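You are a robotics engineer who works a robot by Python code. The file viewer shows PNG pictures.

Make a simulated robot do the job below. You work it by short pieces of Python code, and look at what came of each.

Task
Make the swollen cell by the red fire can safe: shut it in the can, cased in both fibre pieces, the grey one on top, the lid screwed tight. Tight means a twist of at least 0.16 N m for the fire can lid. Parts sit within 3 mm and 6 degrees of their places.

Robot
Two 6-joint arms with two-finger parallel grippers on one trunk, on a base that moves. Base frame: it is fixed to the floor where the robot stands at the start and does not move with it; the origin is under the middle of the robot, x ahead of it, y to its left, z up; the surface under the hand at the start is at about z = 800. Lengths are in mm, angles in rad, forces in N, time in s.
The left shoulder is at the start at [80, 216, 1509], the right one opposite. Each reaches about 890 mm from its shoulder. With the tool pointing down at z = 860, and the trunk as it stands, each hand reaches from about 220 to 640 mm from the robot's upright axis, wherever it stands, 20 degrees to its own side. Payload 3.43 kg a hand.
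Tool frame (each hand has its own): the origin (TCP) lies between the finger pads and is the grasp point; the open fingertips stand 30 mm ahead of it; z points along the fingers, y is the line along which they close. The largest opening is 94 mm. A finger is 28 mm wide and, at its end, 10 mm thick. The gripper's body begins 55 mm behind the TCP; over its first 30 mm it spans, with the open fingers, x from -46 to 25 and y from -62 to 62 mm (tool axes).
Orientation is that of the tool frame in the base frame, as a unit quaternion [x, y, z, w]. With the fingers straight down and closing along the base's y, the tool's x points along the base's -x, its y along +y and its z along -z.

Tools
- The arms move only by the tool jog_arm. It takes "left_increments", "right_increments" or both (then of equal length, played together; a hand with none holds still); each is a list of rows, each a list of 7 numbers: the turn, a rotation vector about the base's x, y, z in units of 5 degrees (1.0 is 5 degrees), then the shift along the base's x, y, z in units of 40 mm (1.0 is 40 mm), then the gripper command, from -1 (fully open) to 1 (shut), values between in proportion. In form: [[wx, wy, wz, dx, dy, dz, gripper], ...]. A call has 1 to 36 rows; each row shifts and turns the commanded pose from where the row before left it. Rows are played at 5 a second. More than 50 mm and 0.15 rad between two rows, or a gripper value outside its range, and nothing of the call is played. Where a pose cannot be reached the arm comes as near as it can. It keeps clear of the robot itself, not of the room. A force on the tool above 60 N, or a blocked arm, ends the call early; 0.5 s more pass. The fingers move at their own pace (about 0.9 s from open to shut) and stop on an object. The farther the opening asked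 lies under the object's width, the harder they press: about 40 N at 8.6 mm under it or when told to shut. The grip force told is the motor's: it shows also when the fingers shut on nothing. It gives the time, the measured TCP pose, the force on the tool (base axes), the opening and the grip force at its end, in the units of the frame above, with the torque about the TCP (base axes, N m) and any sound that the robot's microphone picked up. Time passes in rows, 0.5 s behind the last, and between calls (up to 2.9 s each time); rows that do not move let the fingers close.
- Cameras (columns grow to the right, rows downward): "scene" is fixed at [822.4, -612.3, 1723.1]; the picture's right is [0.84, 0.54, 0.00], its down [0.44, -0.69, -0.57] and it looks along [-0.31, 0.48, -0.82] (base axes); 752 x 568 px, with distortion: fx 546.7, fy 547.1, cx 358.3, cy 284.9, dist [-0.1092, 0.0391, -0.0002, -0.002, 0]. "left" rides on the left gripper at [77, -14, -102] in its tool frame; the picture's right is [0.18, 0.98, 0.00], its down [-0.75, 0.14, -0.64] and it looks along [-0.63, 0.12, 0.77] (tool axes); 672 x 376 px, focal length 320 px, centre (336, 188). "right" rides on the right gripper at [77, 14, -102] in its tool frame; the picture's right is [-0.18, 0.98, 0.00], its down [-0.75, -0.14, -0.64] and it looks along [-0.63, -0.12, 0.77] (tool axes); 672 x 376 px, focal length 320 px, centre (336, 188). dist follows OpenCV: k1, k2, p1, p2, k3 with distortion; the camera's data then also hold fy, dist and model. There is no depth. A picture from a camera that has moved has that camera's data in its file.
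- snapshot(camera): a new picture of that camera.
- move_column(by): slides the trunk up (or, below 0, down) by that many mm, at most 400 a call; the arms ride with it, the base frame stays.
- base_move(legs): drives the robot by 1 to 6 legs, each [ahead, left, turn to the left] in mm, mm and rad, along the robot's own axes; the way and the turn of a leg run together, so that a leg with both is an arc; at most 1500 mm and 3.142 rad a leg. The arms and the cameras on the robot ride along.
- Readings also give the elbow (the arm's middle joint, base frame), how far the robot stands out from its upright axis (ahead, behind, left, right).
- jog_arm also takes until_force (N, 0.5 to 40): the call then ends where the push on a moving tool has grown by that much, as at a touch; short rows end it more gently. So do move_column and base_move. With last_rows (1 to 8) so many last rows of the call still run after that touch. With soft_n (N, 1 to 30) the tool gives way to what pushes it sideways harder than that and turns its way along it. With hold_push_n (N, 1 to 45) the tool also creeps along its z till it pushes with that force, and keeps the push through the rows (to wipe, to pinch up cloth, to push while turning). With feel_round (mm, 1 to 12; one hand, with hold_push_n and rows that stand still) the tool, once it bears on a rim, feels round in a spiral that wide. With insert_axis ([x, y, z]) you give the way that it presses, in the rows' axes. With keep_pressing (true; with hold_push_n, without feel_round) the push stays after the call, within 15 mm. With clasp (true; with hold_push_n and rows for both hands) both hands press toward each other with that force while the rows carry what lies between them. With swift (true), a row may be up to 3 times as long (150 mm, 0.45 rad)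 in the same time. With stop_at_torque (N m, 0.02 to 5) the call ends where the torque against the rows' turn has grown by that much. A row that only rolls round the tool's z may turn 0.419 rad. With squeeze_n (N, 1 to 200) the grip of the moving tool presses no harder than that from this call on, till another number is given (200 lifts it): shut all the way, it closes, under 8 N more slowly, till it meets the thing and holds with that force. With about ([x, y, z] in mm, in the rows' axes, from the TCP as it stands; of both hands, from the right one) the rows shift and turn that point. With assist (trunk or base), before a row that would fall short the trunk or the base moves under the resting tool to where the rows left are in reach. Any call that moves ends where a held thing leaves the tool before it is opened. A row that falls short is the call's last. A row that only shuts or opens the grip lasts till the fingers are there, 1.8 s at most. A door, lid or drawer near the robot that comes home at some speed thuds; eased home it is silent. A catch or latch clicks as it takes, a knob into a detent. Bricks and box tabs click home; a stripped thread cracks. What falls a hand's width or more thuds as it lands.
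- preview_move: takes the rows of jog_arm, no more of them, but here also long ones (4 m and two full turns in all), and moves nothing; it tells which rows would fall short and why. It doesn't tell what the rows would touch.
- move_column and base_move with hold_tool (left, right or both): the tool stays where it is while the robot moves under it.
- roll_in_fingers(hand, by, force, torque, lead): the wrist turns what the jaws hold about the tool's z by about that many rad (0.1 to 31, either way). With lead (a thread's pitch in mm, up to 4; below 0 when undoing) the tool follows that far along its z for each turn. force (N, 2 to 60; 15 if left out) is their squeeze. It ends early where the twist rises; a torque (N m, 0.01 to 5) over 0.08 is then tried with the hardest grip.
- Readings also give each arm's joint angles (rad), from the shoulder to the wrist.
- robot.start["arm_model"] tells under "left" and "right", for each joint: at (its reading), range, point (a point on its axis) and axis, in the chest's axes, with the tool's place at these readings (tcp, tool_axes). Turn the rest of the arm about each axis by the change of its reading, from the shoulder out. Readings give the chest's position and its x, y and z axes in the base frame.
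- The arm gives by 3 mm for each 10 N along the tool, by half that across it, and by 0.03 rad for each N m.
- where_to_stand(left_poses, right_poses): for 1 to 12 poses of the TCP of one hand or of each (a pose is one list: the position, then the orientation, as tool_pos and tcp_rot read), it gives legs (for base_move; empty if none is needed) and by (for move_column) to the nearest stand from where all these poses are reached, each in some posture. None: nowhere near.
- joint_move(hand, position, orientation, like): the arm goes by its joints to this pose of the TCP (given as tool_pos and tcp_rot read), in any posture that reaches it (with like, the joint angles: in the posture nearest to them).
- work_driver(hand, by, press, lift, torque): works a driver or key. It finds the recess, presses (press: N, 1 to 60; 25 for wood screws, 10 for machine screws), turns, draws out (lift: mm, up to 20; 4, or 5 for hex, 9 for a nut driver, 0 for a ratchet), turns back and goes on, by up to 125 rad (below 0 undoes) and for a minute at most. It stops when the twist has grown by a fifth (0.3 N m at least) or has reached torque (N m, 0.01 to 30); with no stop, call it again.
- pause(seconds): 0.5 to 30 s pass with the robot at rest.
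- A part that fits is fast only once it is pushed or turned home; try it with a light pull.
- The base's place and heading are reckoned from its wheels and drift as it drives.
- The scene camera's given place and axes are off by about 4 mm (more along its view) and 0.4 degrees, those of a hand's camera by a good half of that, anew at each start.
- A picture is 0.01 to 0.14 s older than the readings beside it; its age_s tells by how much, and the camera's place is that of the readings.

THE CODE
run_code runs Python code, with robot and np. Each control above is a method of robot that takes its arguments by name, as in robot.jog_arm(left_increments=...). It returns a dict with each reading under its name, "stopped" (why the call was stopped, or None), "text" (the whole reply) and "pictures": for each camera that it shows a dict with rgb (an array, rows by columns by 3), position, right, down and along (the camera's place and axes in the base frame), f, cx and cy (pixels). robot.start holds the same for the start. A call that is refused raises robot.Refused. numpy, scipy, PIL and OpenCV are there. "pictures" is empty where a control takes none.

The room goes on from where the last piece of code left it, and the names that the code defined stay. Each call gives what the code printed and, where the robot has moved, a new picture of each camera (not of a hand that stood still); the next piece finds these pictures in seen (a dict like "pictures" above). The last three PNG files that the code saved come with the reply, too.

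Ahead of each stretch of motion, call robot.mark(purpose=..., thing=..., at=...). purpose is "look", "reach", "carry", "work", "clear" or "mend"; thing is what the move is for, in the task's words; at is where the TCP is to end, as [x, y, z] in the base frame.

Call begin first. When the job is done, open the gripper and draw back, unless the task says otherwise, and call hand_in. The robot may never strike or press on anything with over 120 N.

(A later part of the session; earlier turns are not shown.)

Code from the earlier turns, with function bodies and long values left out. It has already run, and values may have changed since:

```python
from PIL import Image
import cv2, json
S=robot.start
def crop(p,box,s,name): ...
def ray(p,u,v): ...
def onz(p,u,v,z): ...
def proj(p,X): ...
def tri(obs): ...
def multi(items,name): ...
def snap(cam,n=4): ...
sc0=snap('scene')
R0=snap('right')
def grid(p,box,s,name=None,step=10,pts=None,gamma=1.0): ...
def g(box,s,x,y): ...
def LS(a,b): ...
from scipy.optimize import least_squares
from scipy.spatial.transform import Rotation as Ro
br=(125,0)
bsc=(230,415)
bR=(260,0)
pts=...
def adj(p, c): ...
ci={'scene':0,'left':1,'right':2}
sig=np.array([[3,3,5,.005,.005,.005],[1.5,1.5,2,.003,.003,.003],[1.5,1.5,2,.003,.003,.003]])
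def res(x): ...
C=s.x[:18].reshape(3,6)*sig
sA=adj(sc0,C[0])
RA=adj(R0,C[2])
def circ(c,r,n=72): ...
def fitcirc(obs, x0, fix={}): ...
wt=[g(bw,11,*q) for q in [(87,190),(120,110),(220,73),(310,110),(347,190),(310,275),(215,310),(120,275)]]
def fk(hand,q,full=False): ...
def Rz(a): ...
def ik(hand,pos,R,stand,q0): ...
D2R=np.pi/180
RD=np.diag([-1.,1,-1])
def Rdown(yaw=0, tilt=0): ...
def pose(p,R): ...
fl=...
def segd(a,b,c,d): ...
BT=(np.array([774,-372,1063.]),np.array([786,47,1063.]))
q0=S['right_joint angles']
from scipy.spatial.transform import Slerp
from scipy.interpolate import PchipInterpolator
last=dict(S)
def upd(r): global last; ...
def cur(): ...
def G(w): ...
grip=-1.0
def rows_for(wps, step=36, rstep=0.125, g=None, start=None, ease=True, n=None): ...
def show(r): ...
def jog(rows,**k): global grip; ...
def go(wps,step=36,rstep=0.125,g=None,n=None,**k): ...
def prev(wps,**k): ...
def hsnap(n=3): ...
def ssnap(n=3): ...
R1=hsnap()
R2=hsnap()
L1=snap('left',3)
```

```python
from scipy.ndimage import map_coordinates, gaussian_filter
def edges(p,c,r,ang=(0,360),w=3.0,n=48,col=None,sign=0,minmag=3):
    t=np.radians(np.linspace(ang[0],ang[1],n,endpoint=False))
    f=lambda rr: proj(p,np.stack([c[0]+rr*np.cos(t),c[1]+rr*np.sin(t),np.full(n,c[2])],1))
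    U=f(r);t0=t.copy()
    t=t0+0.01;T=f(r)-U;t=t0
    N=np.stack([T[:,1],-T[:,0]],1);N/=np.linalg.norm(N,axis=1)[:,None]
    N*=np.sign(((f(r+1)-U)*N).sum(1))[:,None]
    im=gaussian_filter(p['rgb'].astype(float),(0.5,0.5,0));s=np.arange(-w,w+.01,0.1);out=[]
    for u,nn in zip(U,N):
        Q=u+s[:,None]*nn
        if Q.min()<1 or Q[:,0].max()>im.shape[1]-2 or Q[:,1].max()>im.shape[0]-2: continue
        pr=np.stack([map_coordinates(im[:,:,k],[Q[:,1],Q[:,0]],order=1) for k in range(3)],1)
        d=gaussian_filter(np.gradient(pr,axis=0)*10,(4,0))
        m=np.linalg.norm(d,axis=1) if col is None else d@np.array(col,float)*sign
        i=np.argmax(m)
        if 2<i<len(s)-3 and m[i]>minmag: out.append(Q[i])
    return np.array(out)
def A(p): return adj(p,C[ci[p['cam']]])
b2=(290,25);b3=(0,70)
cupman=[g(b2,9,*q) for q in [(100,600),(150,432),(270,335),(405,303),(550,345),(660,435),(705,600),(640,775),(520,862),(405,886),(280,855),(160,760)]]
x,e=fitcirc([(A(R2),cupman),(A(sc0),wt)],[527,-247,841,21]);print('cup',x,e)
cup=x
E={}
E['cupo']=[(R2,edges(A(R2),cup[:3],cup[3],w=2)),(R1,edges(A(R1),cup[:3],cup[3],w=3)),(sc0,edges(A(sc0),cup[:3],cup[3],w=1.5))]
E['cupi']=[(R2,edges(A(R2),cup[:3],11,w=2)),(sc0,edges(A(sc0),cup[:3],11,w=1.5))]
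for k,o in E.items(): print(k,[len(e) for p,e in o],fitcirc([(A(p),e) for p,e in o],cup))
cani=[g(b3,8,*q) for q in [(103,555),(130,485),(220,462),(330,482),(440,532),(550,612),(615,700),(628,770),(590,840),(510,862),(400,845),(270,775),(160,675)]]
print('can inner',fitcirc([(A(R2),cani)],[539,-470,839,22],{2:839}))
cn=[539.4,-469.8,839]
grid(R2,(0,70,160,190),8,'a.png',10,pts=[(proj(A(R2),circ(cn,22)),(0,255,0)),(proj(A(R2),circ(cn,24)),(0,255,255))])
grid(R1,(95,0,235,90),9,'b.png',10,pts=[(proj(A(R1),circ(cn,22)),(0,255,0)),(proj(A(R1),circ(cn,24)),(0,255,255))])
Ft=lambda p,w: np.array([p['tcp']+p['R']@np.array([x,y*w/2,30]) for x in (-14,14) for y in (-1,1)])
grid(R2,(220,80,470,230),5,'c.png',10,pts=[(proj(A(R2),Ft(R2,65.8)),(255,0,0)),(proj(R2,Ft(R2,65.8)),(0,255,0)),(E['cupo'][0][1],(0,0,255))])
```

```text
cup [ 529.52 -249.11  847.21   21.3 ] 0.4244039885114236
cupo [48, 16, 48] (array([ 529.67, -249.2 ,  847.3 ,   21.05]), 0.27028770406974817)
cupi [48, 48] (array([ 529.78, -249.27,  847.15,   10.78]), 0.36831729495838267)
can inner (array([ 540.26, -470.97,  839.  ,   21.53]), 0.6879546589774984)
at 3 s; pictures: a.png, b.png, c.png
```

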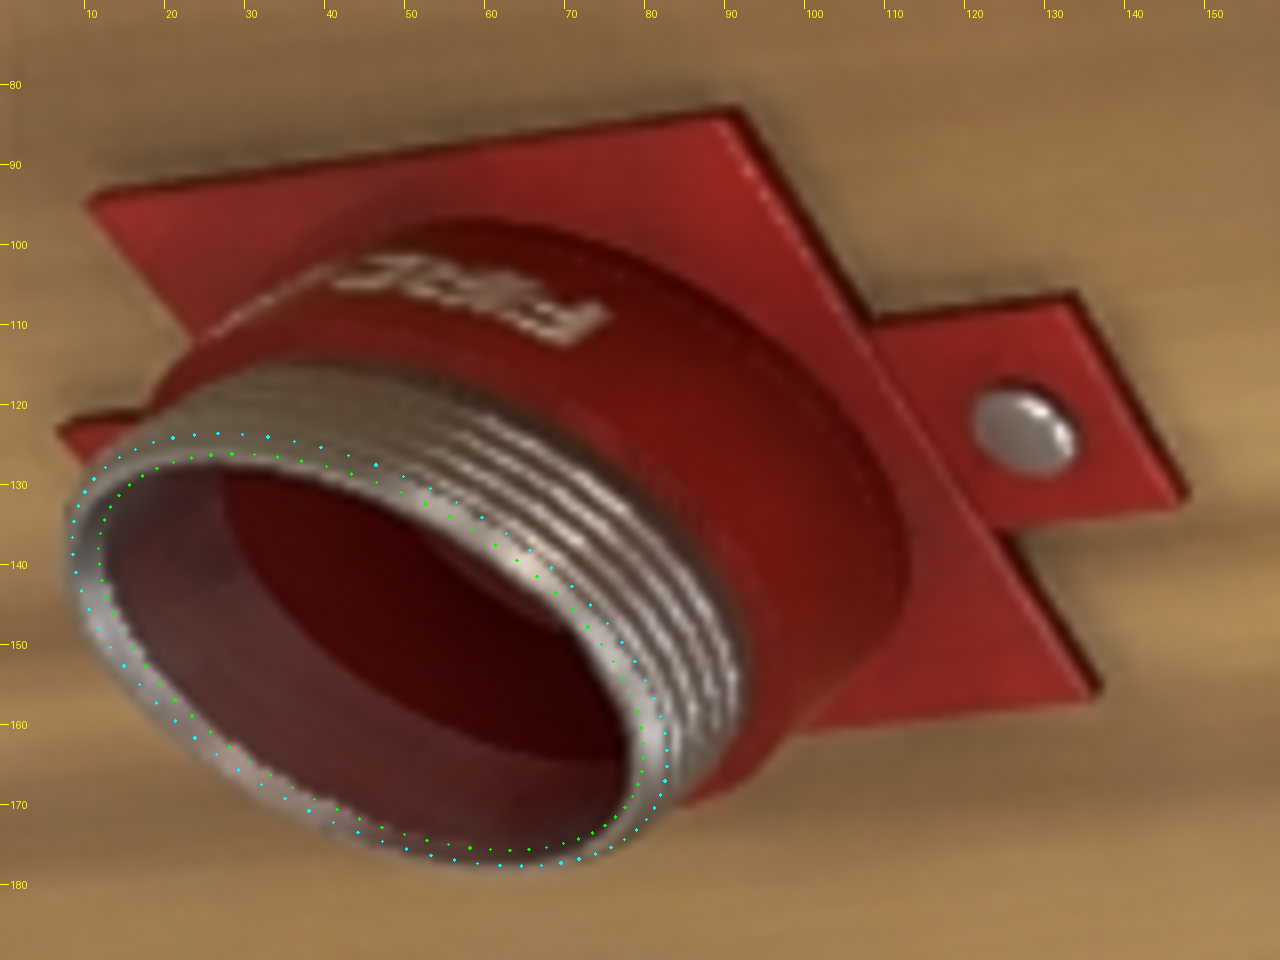

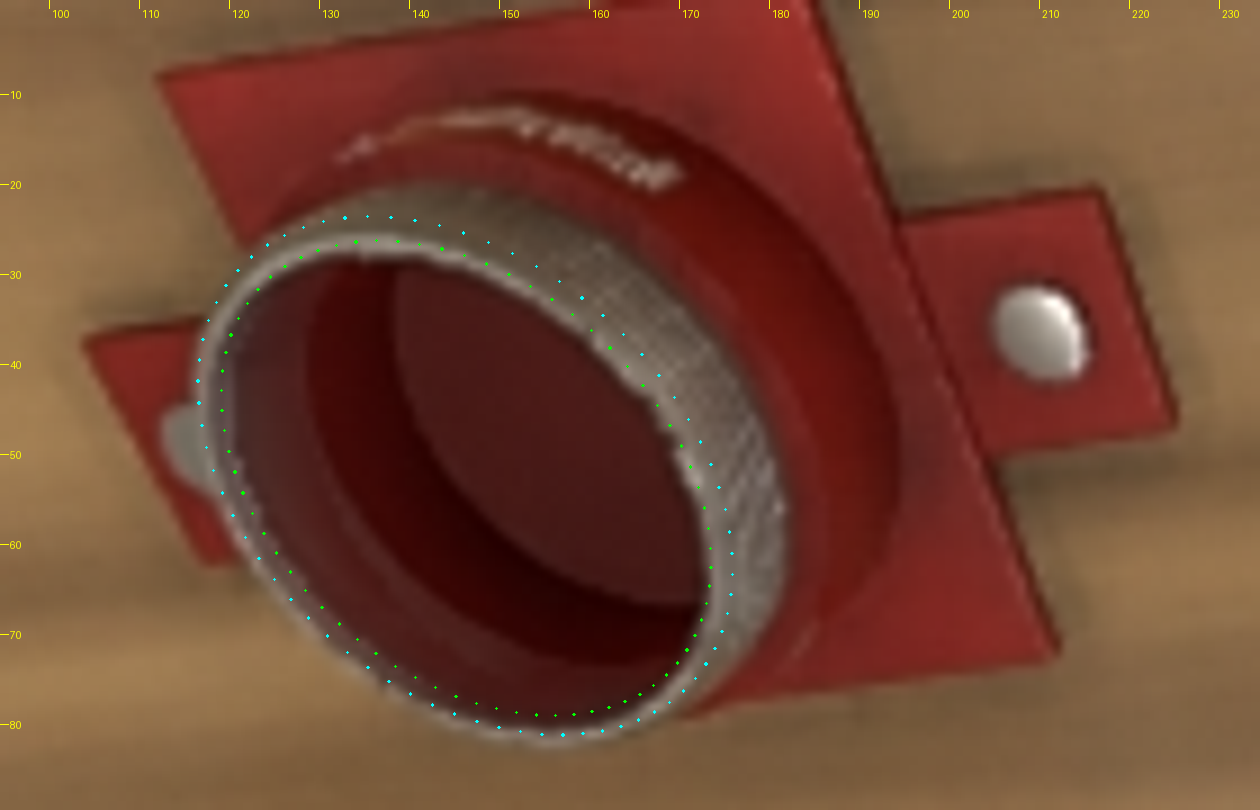

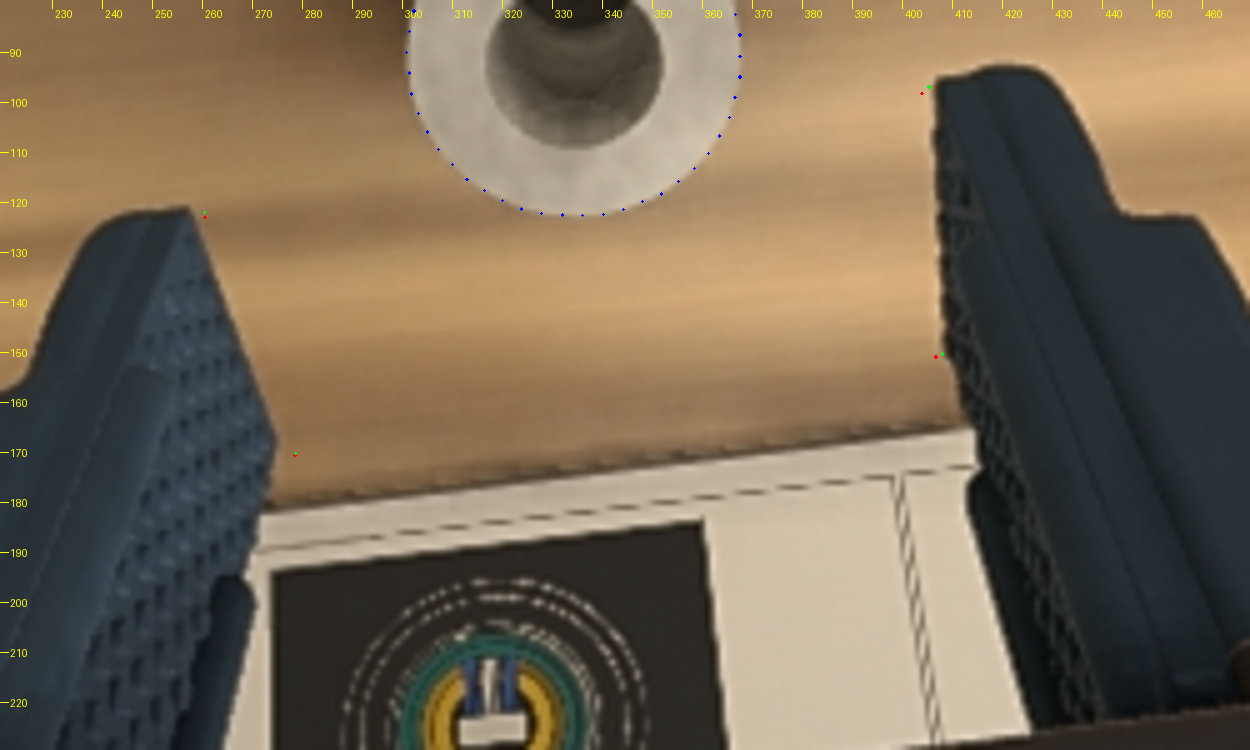

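```python
b4=(95,0);b5=(220,80)
pts['screw1']+=[(R1,g(b4,9,1041,334)),(R2,g(b3,8,1025,430))]
pts['tab1a']+=[(R1,g(b4,9,1099,186)),(R2,g(b3,8,1068,298))]
pts['tab1b']+=[(R1,g(b4,9,1178,428)),(R2,g(b3,8,1185,503))]
pts['tab2a']+=[(R1,g(b4,9,81,344)),(R2,g(b3,8,56,432))]
pts['plate1']+=[(R1,g(b4,9,1058,657)),(R2,g(b3,8,1096,698))]
pts['plate3']=[(R1,g(b4,9,156,78)),(R2,g(b3,8,85,205)),(sc0,g(bsc,12,80,528))]
pts['blk1']+=[(R1,g((0,0),2,663,216)),(R2,g(b5,5,271,572))]
pts['blk3']=[(R0,g(bR,3,423,229)),(R1,g((0,0),2,819,195)),(R2,g(b5,5,704,519))]
pts['blk2']+=[(R1,g((0,0),2,673,334))]
pts['board']+=[(R1,g((0,0),2,582,211))]
# can rim: inner edge, near side only (a true edge) plus far side outer silhouette
cin=[(R2,cani),(R1,[g(b4,9,*q) for q in [(233,400),(262,300),(365,258),(480,282),(600,360),(675,465),(703,570),(690,660),(630,712),(555,726),(440,700),(330,620),(255,500)]])]
circs={'cupo':dict(x=[529.6,-249.2,847.2,21.05],obs=E['cupo']),'cani':dict(x=[540,-470.5,839,21.6],obs=cin),'cupi':dict(x=[529.6,-249.2,847.2,10.8],obs=E['cupi'][:1])}
fing=[(R2,65.8,(1,-1),g(b5,5,189,207)),(R2,65.8,(-1,-1),g(b5,5,277,438)),(R2,65.8,(1,1),g(b5,5,935,77)),(R2,65.8,(-1,1),g(b5,5,944,345)),
      (R1,94.2,(1,-1),g((0,0),2,457,253)),(R1,94.2,(-1,-1),g((0,0),2,498,345)),(R1,94.2,(1,1),g((0,0),2,879,181)),(R1,94.2,(-1,1),g((0,0),2,878,286))]
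def onz_v(p,uv,z):
    uv=np.atleast_2d(np.array(uv,float))
    if p.get('dist') is not None:
        K=np.array([[p['f'],0,p['cx']],[0,p['fy'],p['cy']],[0,0,1]]);xy=cv2.undistortPoints(uv[:,None,:],K,np.array(p['dist']))[:,0]
    else: xy=(uv-[p['cx'],p['cy']])/p['f']
    d=np.array(p['along'])+xy[:,:1]*np.array(p['right'])+xy[:,1:]*np.array(p['down']);o=np.array(p['position'])
    t=(z-o[2])/d[:,2];return o+d*t[:,None],t
def BA():
    global C,PX,CX,FX
    names=list(pts);cn_=list(circs)
    pics={}
    for o in pts.values():
        for p,_ in o:pics[id(p)]=p
    for c in circs.values():
        for p,_ in c['obs']:pics[id(p)]=p
    hp=[i for i,p in pics.items() if p['cam']!='scene']
    X0=np.array([tri([(A(p),*uv) for p,uv in pts[k]])[0] for k in names])
    n1=18;n2=n1+6*len(hp);n3=n2+X0.size;n4=n3+4*len(cn_)
    ps=np.array([.4,.4,.4,.001,.001,.001])
    def res(x):
        Cc=x[:18].reshape(3,6)*sig;r=[x[:n2]]
        ca={i:adj(p,Cc[ci[p['cam']]]+(x[n1+6*hp.index(i):n1+6*hp.index(i)+6]*ps if i in hp else 0)) for i,p in pics.items()}
        for k,Xk in zip(names,x[n2:n3].reshape(-1,3)):
            for p,uv in pts[k]: r.append((proj(ca[id(p)],Xk)[0]-uv)/0.45)
        for k,c in zip(cn_,x[n3:n4].reshape(-1,4)):
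            for p,uv in circs[k]['obs']:
                Q,t=onz_v(ca[id(p)],uv,c[2]);r.append((np.hypot(Q[:,0]-c[0],Q[:,1]-c[1])-c[3])/(t/p['f'])/(0.3*np.sqrt(max(1,len(uv)/6))))
        f=x[n4:];r.append((f-[14,0,30])/[1.5,1.5,0.6])
        for p,w,(sx,sy),uv in fing:
            r.append((proj(adj(p,Cc[2]),p['tcp']+p['R']@np.array([sx*f[0],sy*(w/2+f[1]),f[2]]))[0]-uv)/(0.7 if sx>0 else 1.5))
        return np.concatenate(r)
    s=least_squares(res,np.r_[(C/sig).ravel(),np.zeros(n2-n1),X0.ravel(),np.ravel([circs[k]['x'] for k in cn_]),14,0,30],loss='soft_l1')
    C=s.x[:18].reshape(3,6)*sig;PX=dict(zip(names,s.x[n2:n3].reshape(-1,3)));CX=dict(zip(cn_,s.x[n3:n4].reshape(-1,4)));FX=s.x[n4:]
    print('cost',s.cost,len(s.fun));print(s.x[:18].reshape(3,6));print(CX,FX)
BA()
for k in ('screw1','tab1a','tab1b','tab2a','plate1','plate3','celldark','teal','motor','red'):print(k,PX[k])
bot=[g(b2,9,*q) for q in [(340,543),(405,547),(470,530),(312,497)]]
cup=CX['cupo']
for z in (803,806,809,812,815):print(z,np.hypot(*(onz_v(A(R2),bot,z)[0][:,:2]-cup[:2]).T))
```

```text
cost 45.407838214835905 371
[[-0.27  1.24  0.59 -1.53 -0.04  0.63]
 [ 0.05  0.28  0.38 -0.25  0.16 -0.85]
 [ 0.56  0.15 -0.18  0.24 -0.37 -1.03]]
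{'cupo': array([ 530.35, -249.15,  847.12,   20.94]), 'cani': array([ 541.08, -469.72,  840.39,   21.46]), 'cupi': array([ 512.62, -245.5 ,  889.45,    8.59])} [13.68  1.22 29.96]
screw1 [ 543.29 -423.9   804.88]
tab1a [ 531.74 -412.92  802.51]
tab1b [ 555.47 -414.97  801.48]
tab2a [ 526.1  -524.47  802.7 ]
plate1 [ 576.09 -437.93  801.99]
plate3 [ 505.42 -501.32  802.67]
celldark [638.27 199.45 808.24]
teal [691.71  92.68 925.24]
motor [685.66 173.16 912.79]
red [886.    62.17 803.83]
803 [13.89 13.03 12.71 11.8 ]
806 [12.75 11.81 11.61 10.89]
809 [11.63 10.6  10.53 10.02]
812 [10.53  9.38  9.48  9.22]
815 [9.46 8.17 8.47 8.5 ]
at 3 s; pictures: none, as the robot has not moved
```

```python
del circs['cupi']
robot.mark(purpose='reach',thing='white fibre piece',at=[530.3,-249.2,867])
go([([530.3,-249.2,900],RD),([530.3,-249.2,867],RD)],step=24,g=G(58))
R3=hsnap()
print(fitcirc([(A(R3),edges(A(R3),cup[:3],cup[3],w=4))],cup,{2:cup[2]}))
grid(R3,(230,60,450,230),5,'a.png',10,pts=[(proj(A(R3),circ(cup[:3],cup[3])),(255,0,0))])
```

```text
stop: None | pos [ 530.8 -250.3  865.9] z [-0.002, 0.0, -1.0] x [-1.0, 0.0, 0.002] | F [0.7, 0.3, -0.4] T [0.0, 0.02, 0.02] | open 58.1 0.1 | q [0.075, 0.276, 0.0, 1.29, 0.0, -1.567, -0.075] | chest [-0.1, -0.6, 1448.5]
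   ["right joints allow a turn about the tool's z of: [2.967, -2.793]"]
(array([ 531.37, -248.99,  847.12,   21.04]), 0.34539698247345996)
at 4 s; pictures: scene, right, a.png
```

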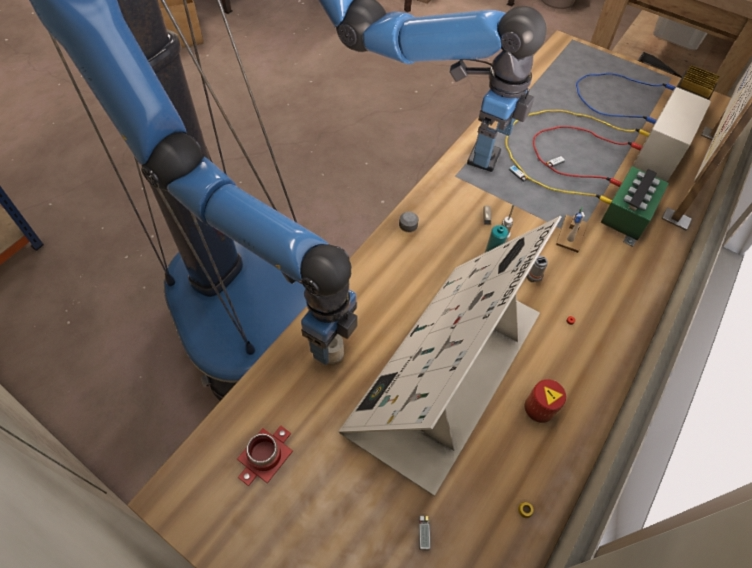

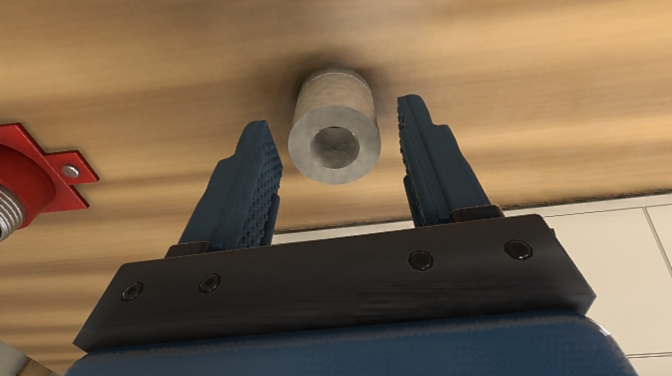

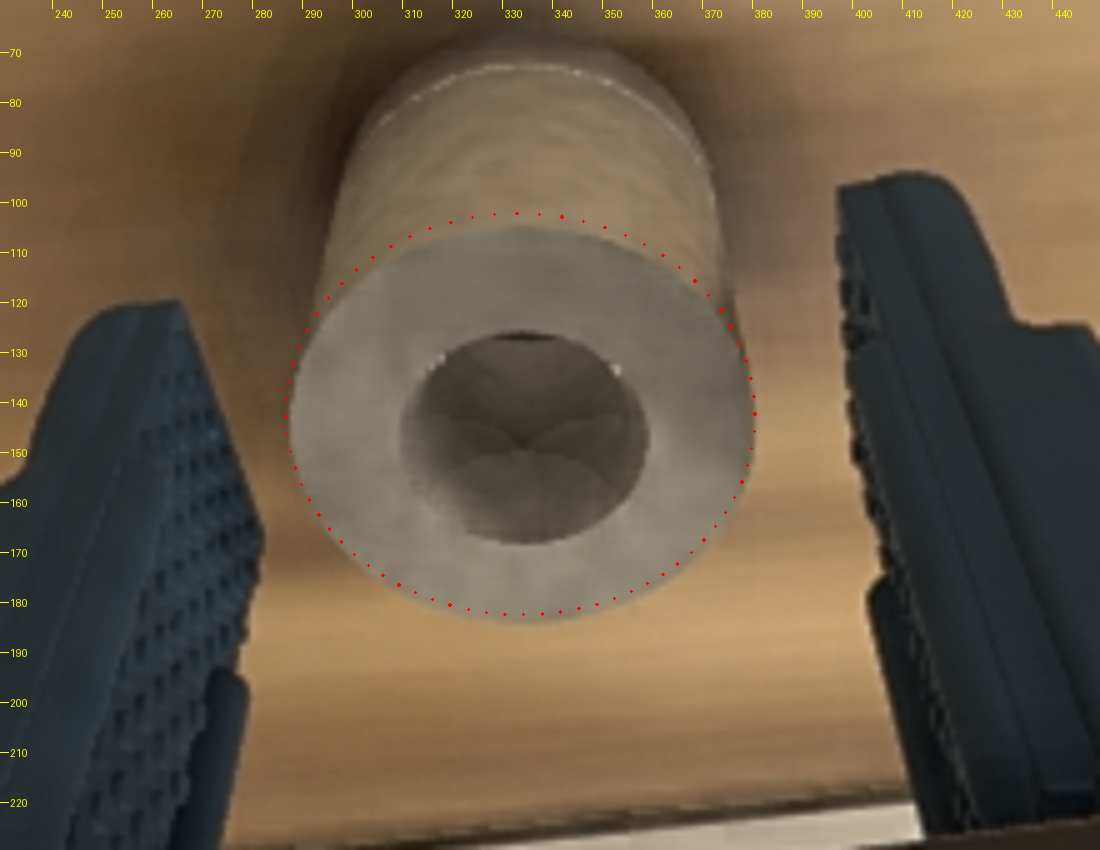

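```python
jog([[0,0,0,0,0,0,1.0]],squeeze_n=15)
R4=hsnap()
robot.mark(purpose='carry',thing='white fibre piece',at=[540.5,-469.7,913])
go([([531,-256,905],RD),([534,-320,930],RD),([540,-440,928],RD),([540.5,-469.7,913],RD)],step=32)
R5=hsnap();sc5=ssnap()
def intool(p):
    q=A(p);R=p['R'];q=dict(q);q['position']=R.T@(q['position']-p['tcp'])
    for k in ('right','down','along'):q[k]=R.T@q[k]
    return q
for p in (R4,R5):
    q=intool(p);e=edges(q,[0,0,19],21,w=5);print(len(e),fitcirc([(q,e)],[0,0,19,21],{3:21.0}))
grid(R5,(230,0,450,200),5,'a.png',10,pts=[(proj(A(R5),circ(CX['cani'][:3],21.5)),(0,255,0))])
grid(sc5,(220,380,320,500),8,'b.png',10)
```

```text
stop: None | pos [ 530.4 -249.8  867.1] z [0.002, 0.004, -1.0] x [-1.0, 0.0, -0.002] | F [1.1, 0.0, 1.1] T [0.02, -0.03, -0.02] | open 40.8 11.8 | q [0.077, 0.272, 0.0, 1.297, 0.003, -1.567, -0.079] | chest [-0.5, -0.5, 1448.5]
   ["right joints allow a turn about the tool's z of: [2.967, -2.793]"]
stop: stopped in row 8 (right hand): the held thing left the tool; the commanded pose is now the measured one | pos [ 535.6 -357.9  927.2] z [-0.002, 0.008, -1.0] x [-1.0, -0.002, 0.002] | F [-0.5, 0.4, 0.4] T [0.02, 0.02, -0.03] | open 23.0 0.1 | q [0.309, 0.351, 0.0, 1.375, 0.007, -1.73, -0.307] | chest [-0.5, 0.9, 1448.9]
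   ["right joints allow a turn about the tool's z of: [3.316, -2.618]", 'stopped in row 8 (right hand): the held thing left the tool; the commanded pose is now the measured one']
47 (array([-1.09,  0.56, 19.97, 21.  ]), 0.4660958659356814)
23 (array([-0.22, -0.55, 19.25, 21.  ]), 1.2940077225999376)
at 9 s; pictures: scene, right, a.png, b.png
```

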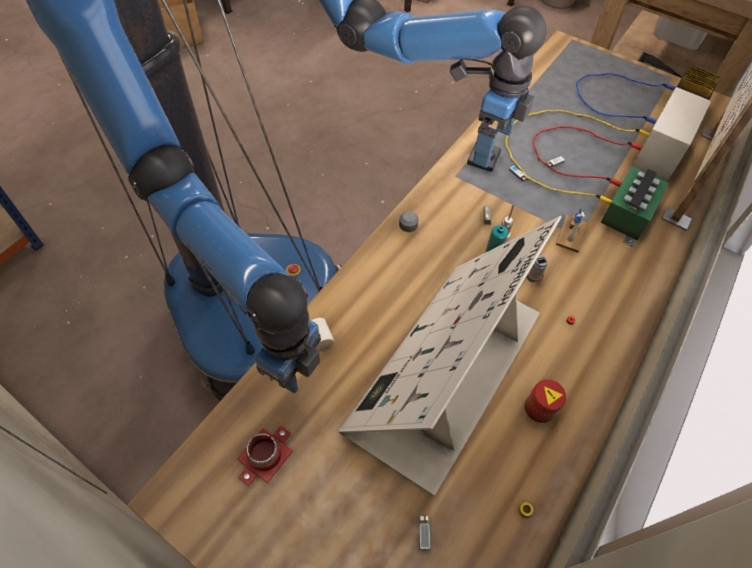

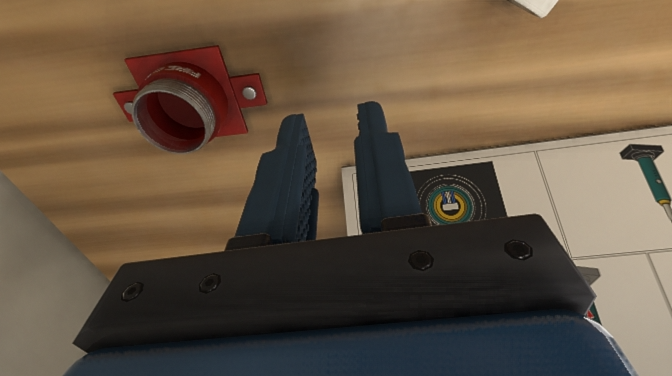

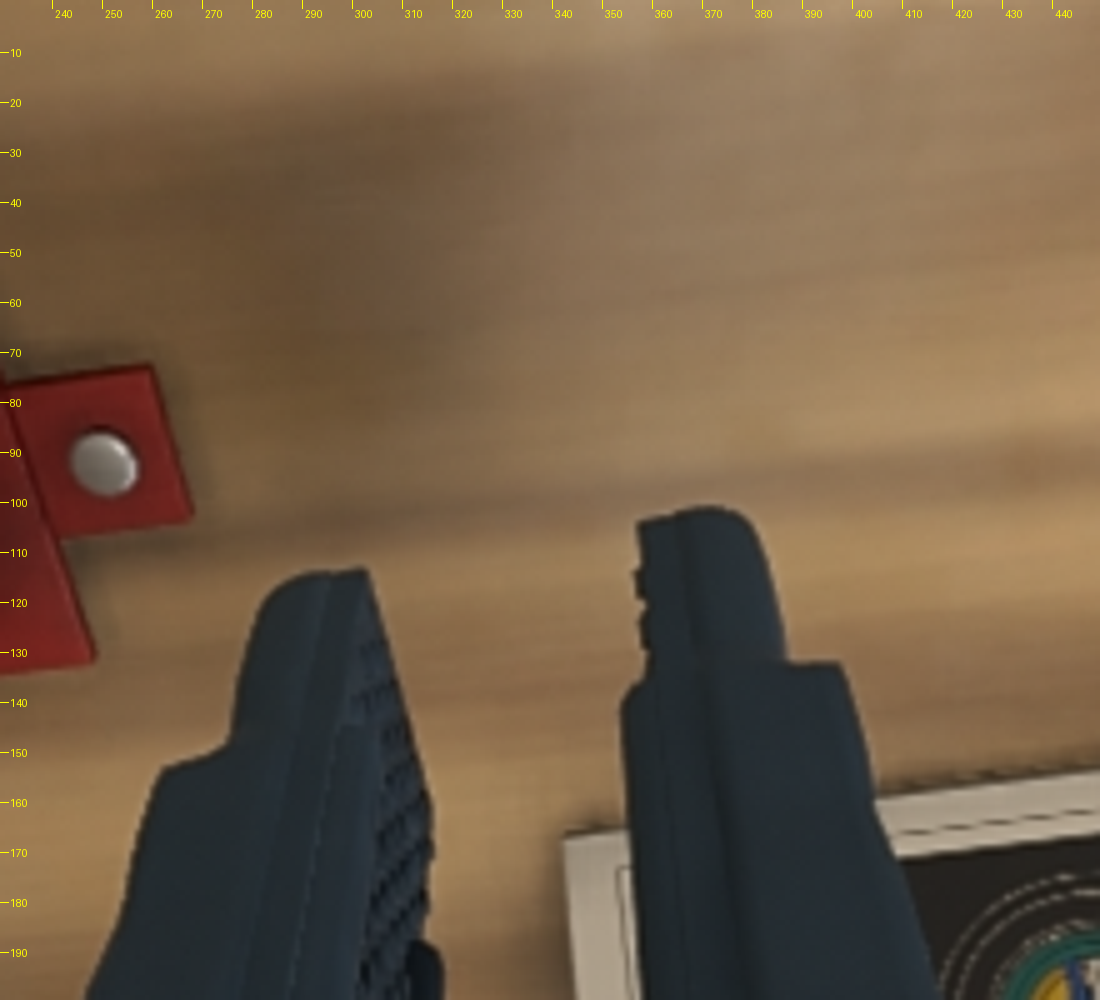

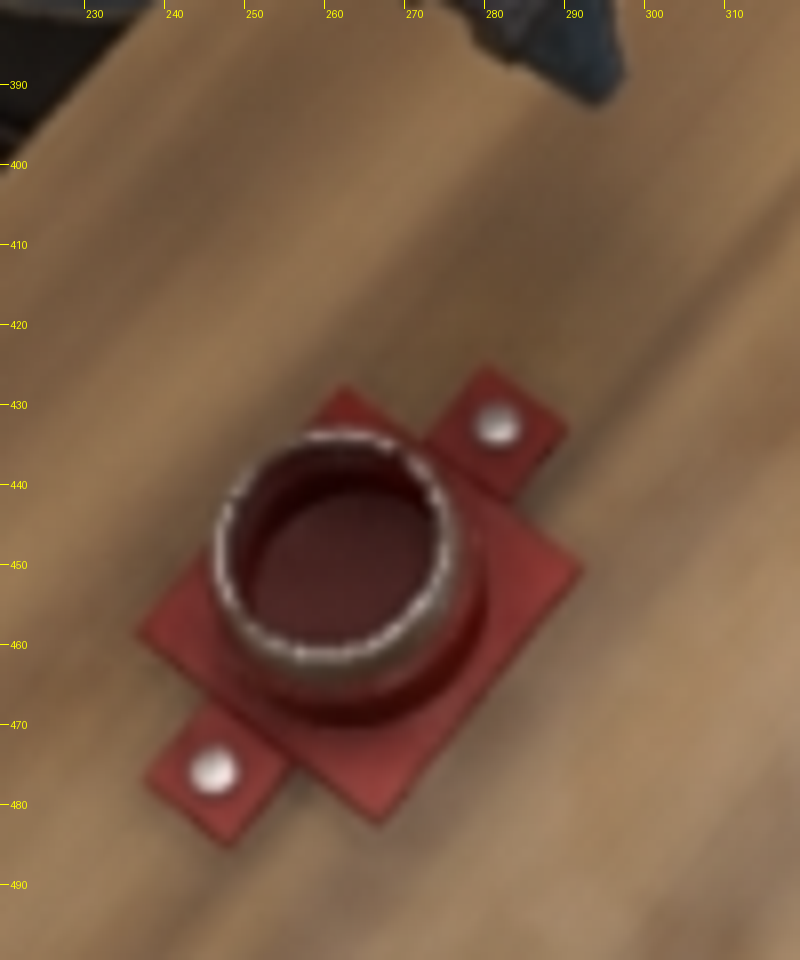

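```python
print(last['text'])
sc6=ssnap();R6=hsnap()
grid(R4,(230,60,450,230),5,'a.png',10)
a=grid(sc5,(280,295,360,375),8);b=grid(sc6,(280,295,360,375),8)
o=Image.new('RGB',(1280,640));o.paste(a,(0,0));o.paste(b,(640,0));o.save('b.png')
a=grid(R5,(490,0,580,40),10);b=grid(R6,(490,0,580,40),10)
o=Image.new('RGB',(900,800));o.paste(a,(0,0));o.paste(b,(0,400));o.save('c.png')
```

```text
clock: 8.5
left_tool_pos: [613.5, 173.6, 1058.8]
left_tcp_rot: [0.001, 1.0, 0.0, 0.0]
left_ft_force: [-0.2, 0.8, -0.2]
left_ft_torque: [0.0, 0.03, 0.01]
left_opening: 94.1
left_finger_force: 0.1
left_joint angles: [-0.079, 0.585, 0.0, 1.408, 0.0, -1.995, 0.079]
left_elbow: [310.9, 198.8, 1169.7]
right_tool_pos: [535.6, -357.9, 927.2]
right_tcp_rot: [-0.001, 1.0, 0.004, -0.001]
right_ft_force: [-0.5, 0.4, 0.4]
right_ft_torque: [0.02, 0.02, -0.03]
right_opening: 23.0
right_finger_force: 0.1
right_joint angles: [0.309, 0.351, 0.0, 1.375, 0.007, -1.73, -0.307]
right_elbow: [232.6, -263.7, 1118.2]
right joints allow a turn about the tool's z of: [3.316, -2.618]
trunk travel left (down, up): [-780.0, 60.0]
robot x, y, heading: [-1.4, 0.6, -0.002]
stands out: [660.0, 332.0, 304.0, 408.0]
chest position: [-0.5, 0.9, 1448.9]
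chest axes: [[1.0, 0.0, -0.0001], [0.0, 1.0, -0.0008], [0.0001, 0.0008, 1.0]]
stopped in row 8 (right hand): the held thing left the tool; the commanded pose is now the measured one
at 9 s; pictures: a.png, b.png, c.png
```

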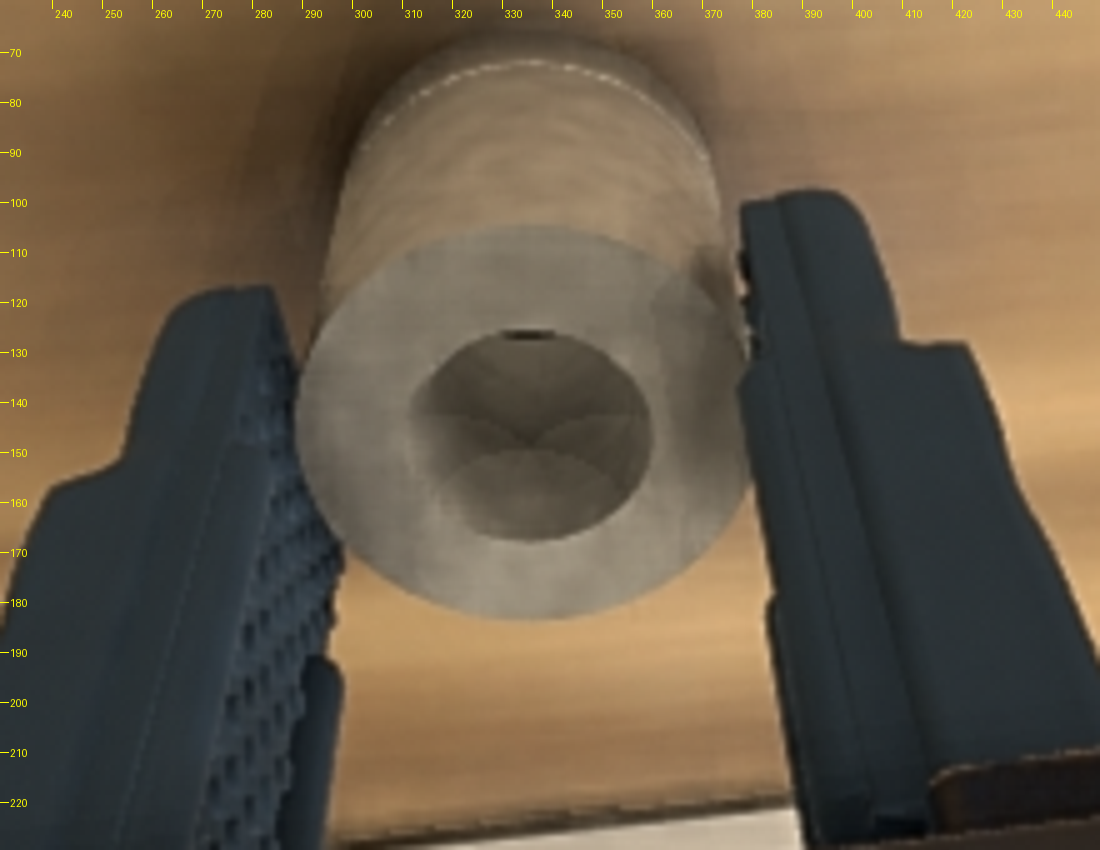

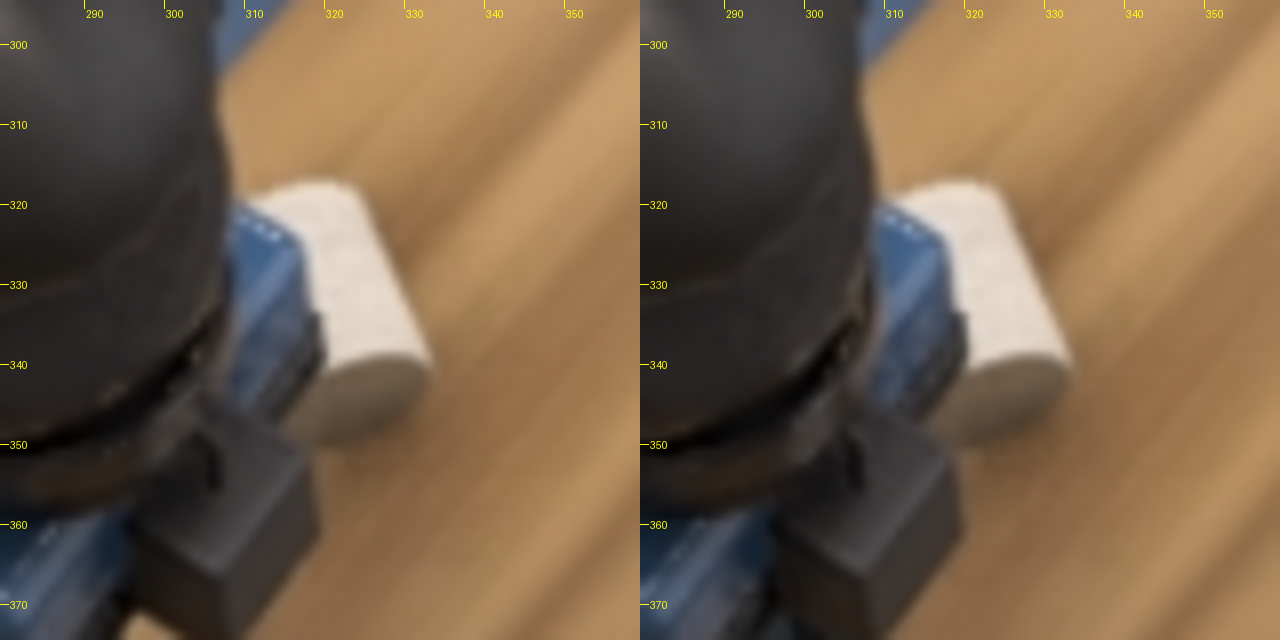

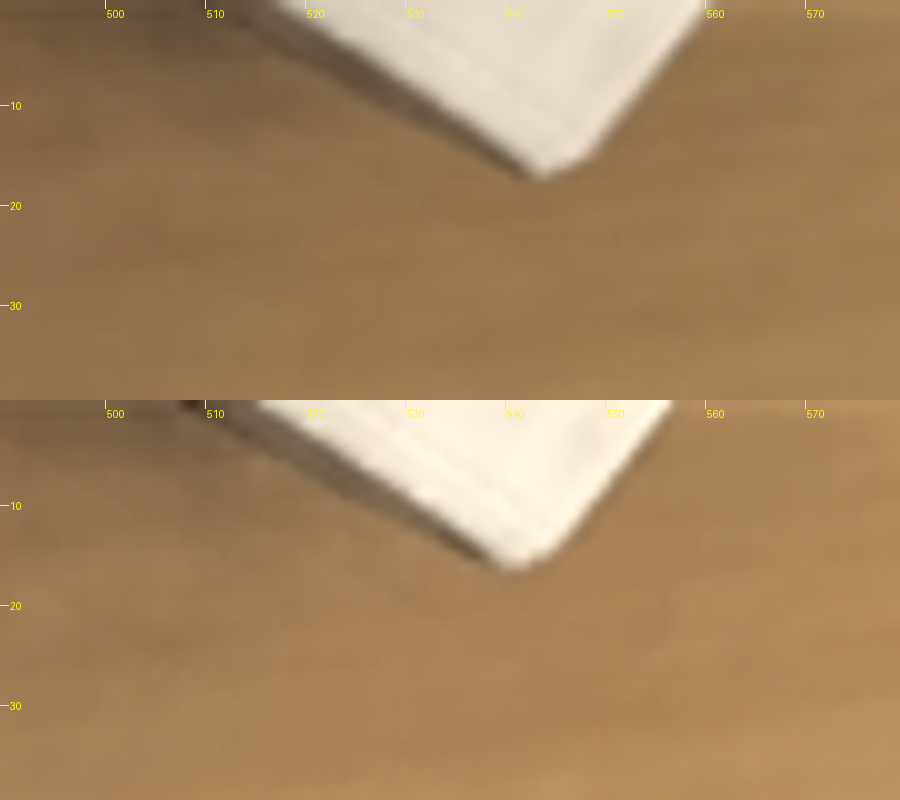

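```python
def cylpts(c,a,r,n=48):
    a=np.array(a,float);a/=np.linalg.norm(a);u=np.cross(a,[0,0,1.]) if abs(a[2])<.9 else np.cross(a,[0,1.,0]);u/=np.linalg.norm(u);v=np.cross(a,u)
    t=np.linspace(0,2*np.pi,n,endpoint=False)[:,None];return np.array(c)+r*(np.cos(t)*u+np.sin(t)*v)
sA=A(sc0)
e1=onz(sA,324,318.2,828);e2=onz(sA,333.3,340.5,828);ax=(e1-e2);print(e1,e2,np.degrees(np.arctan2(ax[1],ax[0])))
cb=onz(sA,322.5,344.5,821);print(cb)
hd=138*D2R;a=np.array([np.cos(hd),np.sin(hd),0])
sc7=ssnap();R7=hsnap()
mod=np.r_[cylpts(cb,a,19),cylpts(cb+47*a,a,21)]
grid(sc7,(280,295,360,375),8,'a.png',pts=[(proj(sA,mod),(255,0,0))])
grid(R7,(490,0,580,40),10,'b.png',pts=[(proj(A(R7),mod),(255,0,0))])
st0=(0,0,0,1449)
gp=cb+43*a
q=last['right_joint angles']
for p,R in [(gp+[0,0,90],Rdown(-42,-10)),(gp+[0,0,13],Rdown(-42,-10)),([500,-240,930],Rdown(-30,-5)),([505,-300,940],Rdown(40,0)),([510,-380,935],Rdown(100,35)),([515,-430,915],Rdown(125,75)),([533,-459,892],Rdown(125,80)),([533,-459,857],Rdown(125,80))]:
    q,e,J=ik('right',p,R,st0,q);print(np.array(p),q,round(e,1),J[3],J[5])
```

```text
[ 484.1  -206.58  828.  ] [ 525.51 -236.65  828.  ] 144.01764390597373
[ 511.01 -251.35  821.  ]
[ 479.06 -222.58  911.  ] [-0.04  0.05  0.    1.71 -0.12 -1.64  0.76] 0.0 [ 134.11 -213.15 1089.07] [ 452.63 -198.79 1112.89]
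[ 479.06 -222.58  834.  ] [-0.04  0.06  0.    1.46 -0.12 -1.39  0.79] 0.0 [ 137.77 -212.98 1089.64] [ 452.63 -198.79 1035.89]
[ 500 -240  930] [ 0.04  0.14  0.    1.67 -0.04 -1.73  0.48] 0.0 [ 167.39 -218.96 1095.71] [ 484.56 -231.1  1134.22]
[ 505 -300  940] [ 0.2   0.22  0.    1.59 -0.   -1.81 -0.89] 0.0 [ 194.   -238.3  1104.13] [ 505.04 -300.   1145.  ]
[ 510 -380  935] [ 0.12  0.16  0.    1.55 -0.58 -1.52 -1.89] 0.0 [ 172.15 -226.58 1097.08] [ 489.61 -264.18 1102.92]
[ 515 -430  915] [ 0.16 -0.02  0.    1.33 -1.46 -0.77 -1.46] 0.0 [ 108.13 -220.23 1086.11] [ 401.44 -267.77  968.03]
[ 533 -459  892] [ 0.23  0.1   0.    1.05 -1.79 -0.74 -1.13] 0.0 [ 150.17 -231.92 1092.23] [ 417.22 -293.6   927.57]
[ 533 -459  857] [ 0.23  0.18  0.    0.8  -1.95 -0.79 -0.9 ] 0.0 [ 180.01 -238.83 1099.84] [ 417.22 -293.6   892.57]
at 9 s; pictures: a.png, b.png
```

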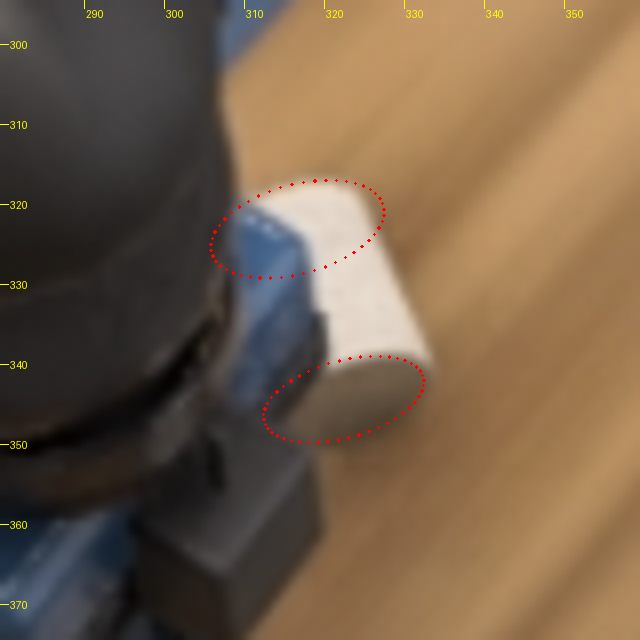

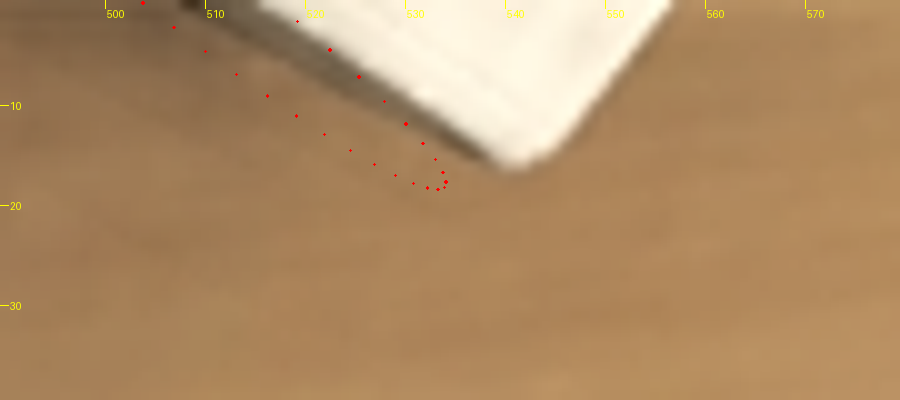

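```python
hd=144*D2R;a=np.array([np.cos(hd),np.sin(hd),0]);gp=cb+43*a
Rp=Rdown(-36,-10)
hov=gp-Rp[:,2]*75
print(hov)
robot.mark(purpose='mend',thing='white fibre piece',at=[float(v) for v in hov])
go([([490,-255,922],Rdown(-28,-8)),(hov,Rp)],g=G(70))
R8=hsnap();sc8=ssnap()
mod=np.r_[cylpts(cb,a,19),cylpts(cb+47*a,a,21)]
grid(R8,(250,30,430,200),6,'a.png',pts=[(proj(A(R8),mod),(255,0,0))])
grid(sc8,(280,295,360,375),8,'b.png',pts=[(proj(sA,mod),(255,0,0))])
```

```text
[ 465.69 -218.42  894.86]
stop: None | pos [ 466.8 -220.   896.2] z [0.141, -0.107, -0.984] x [-0.796, 0.579, -0.177] | F [0.6, -0.6, -0.1] T [-0.02, 0.0, 0.01] | open 70.5 0.2 | q [-0.049, 0.003, 0.0, 1.721, -0.113, -1.588, 0.667] | chest [0.1, -0.1, 1448.0]
   ["right joints allow a turn about the tool's z of: [2.269, -3.665]"]
at 11 s; pictures: scene, right, a.png, b.png
```

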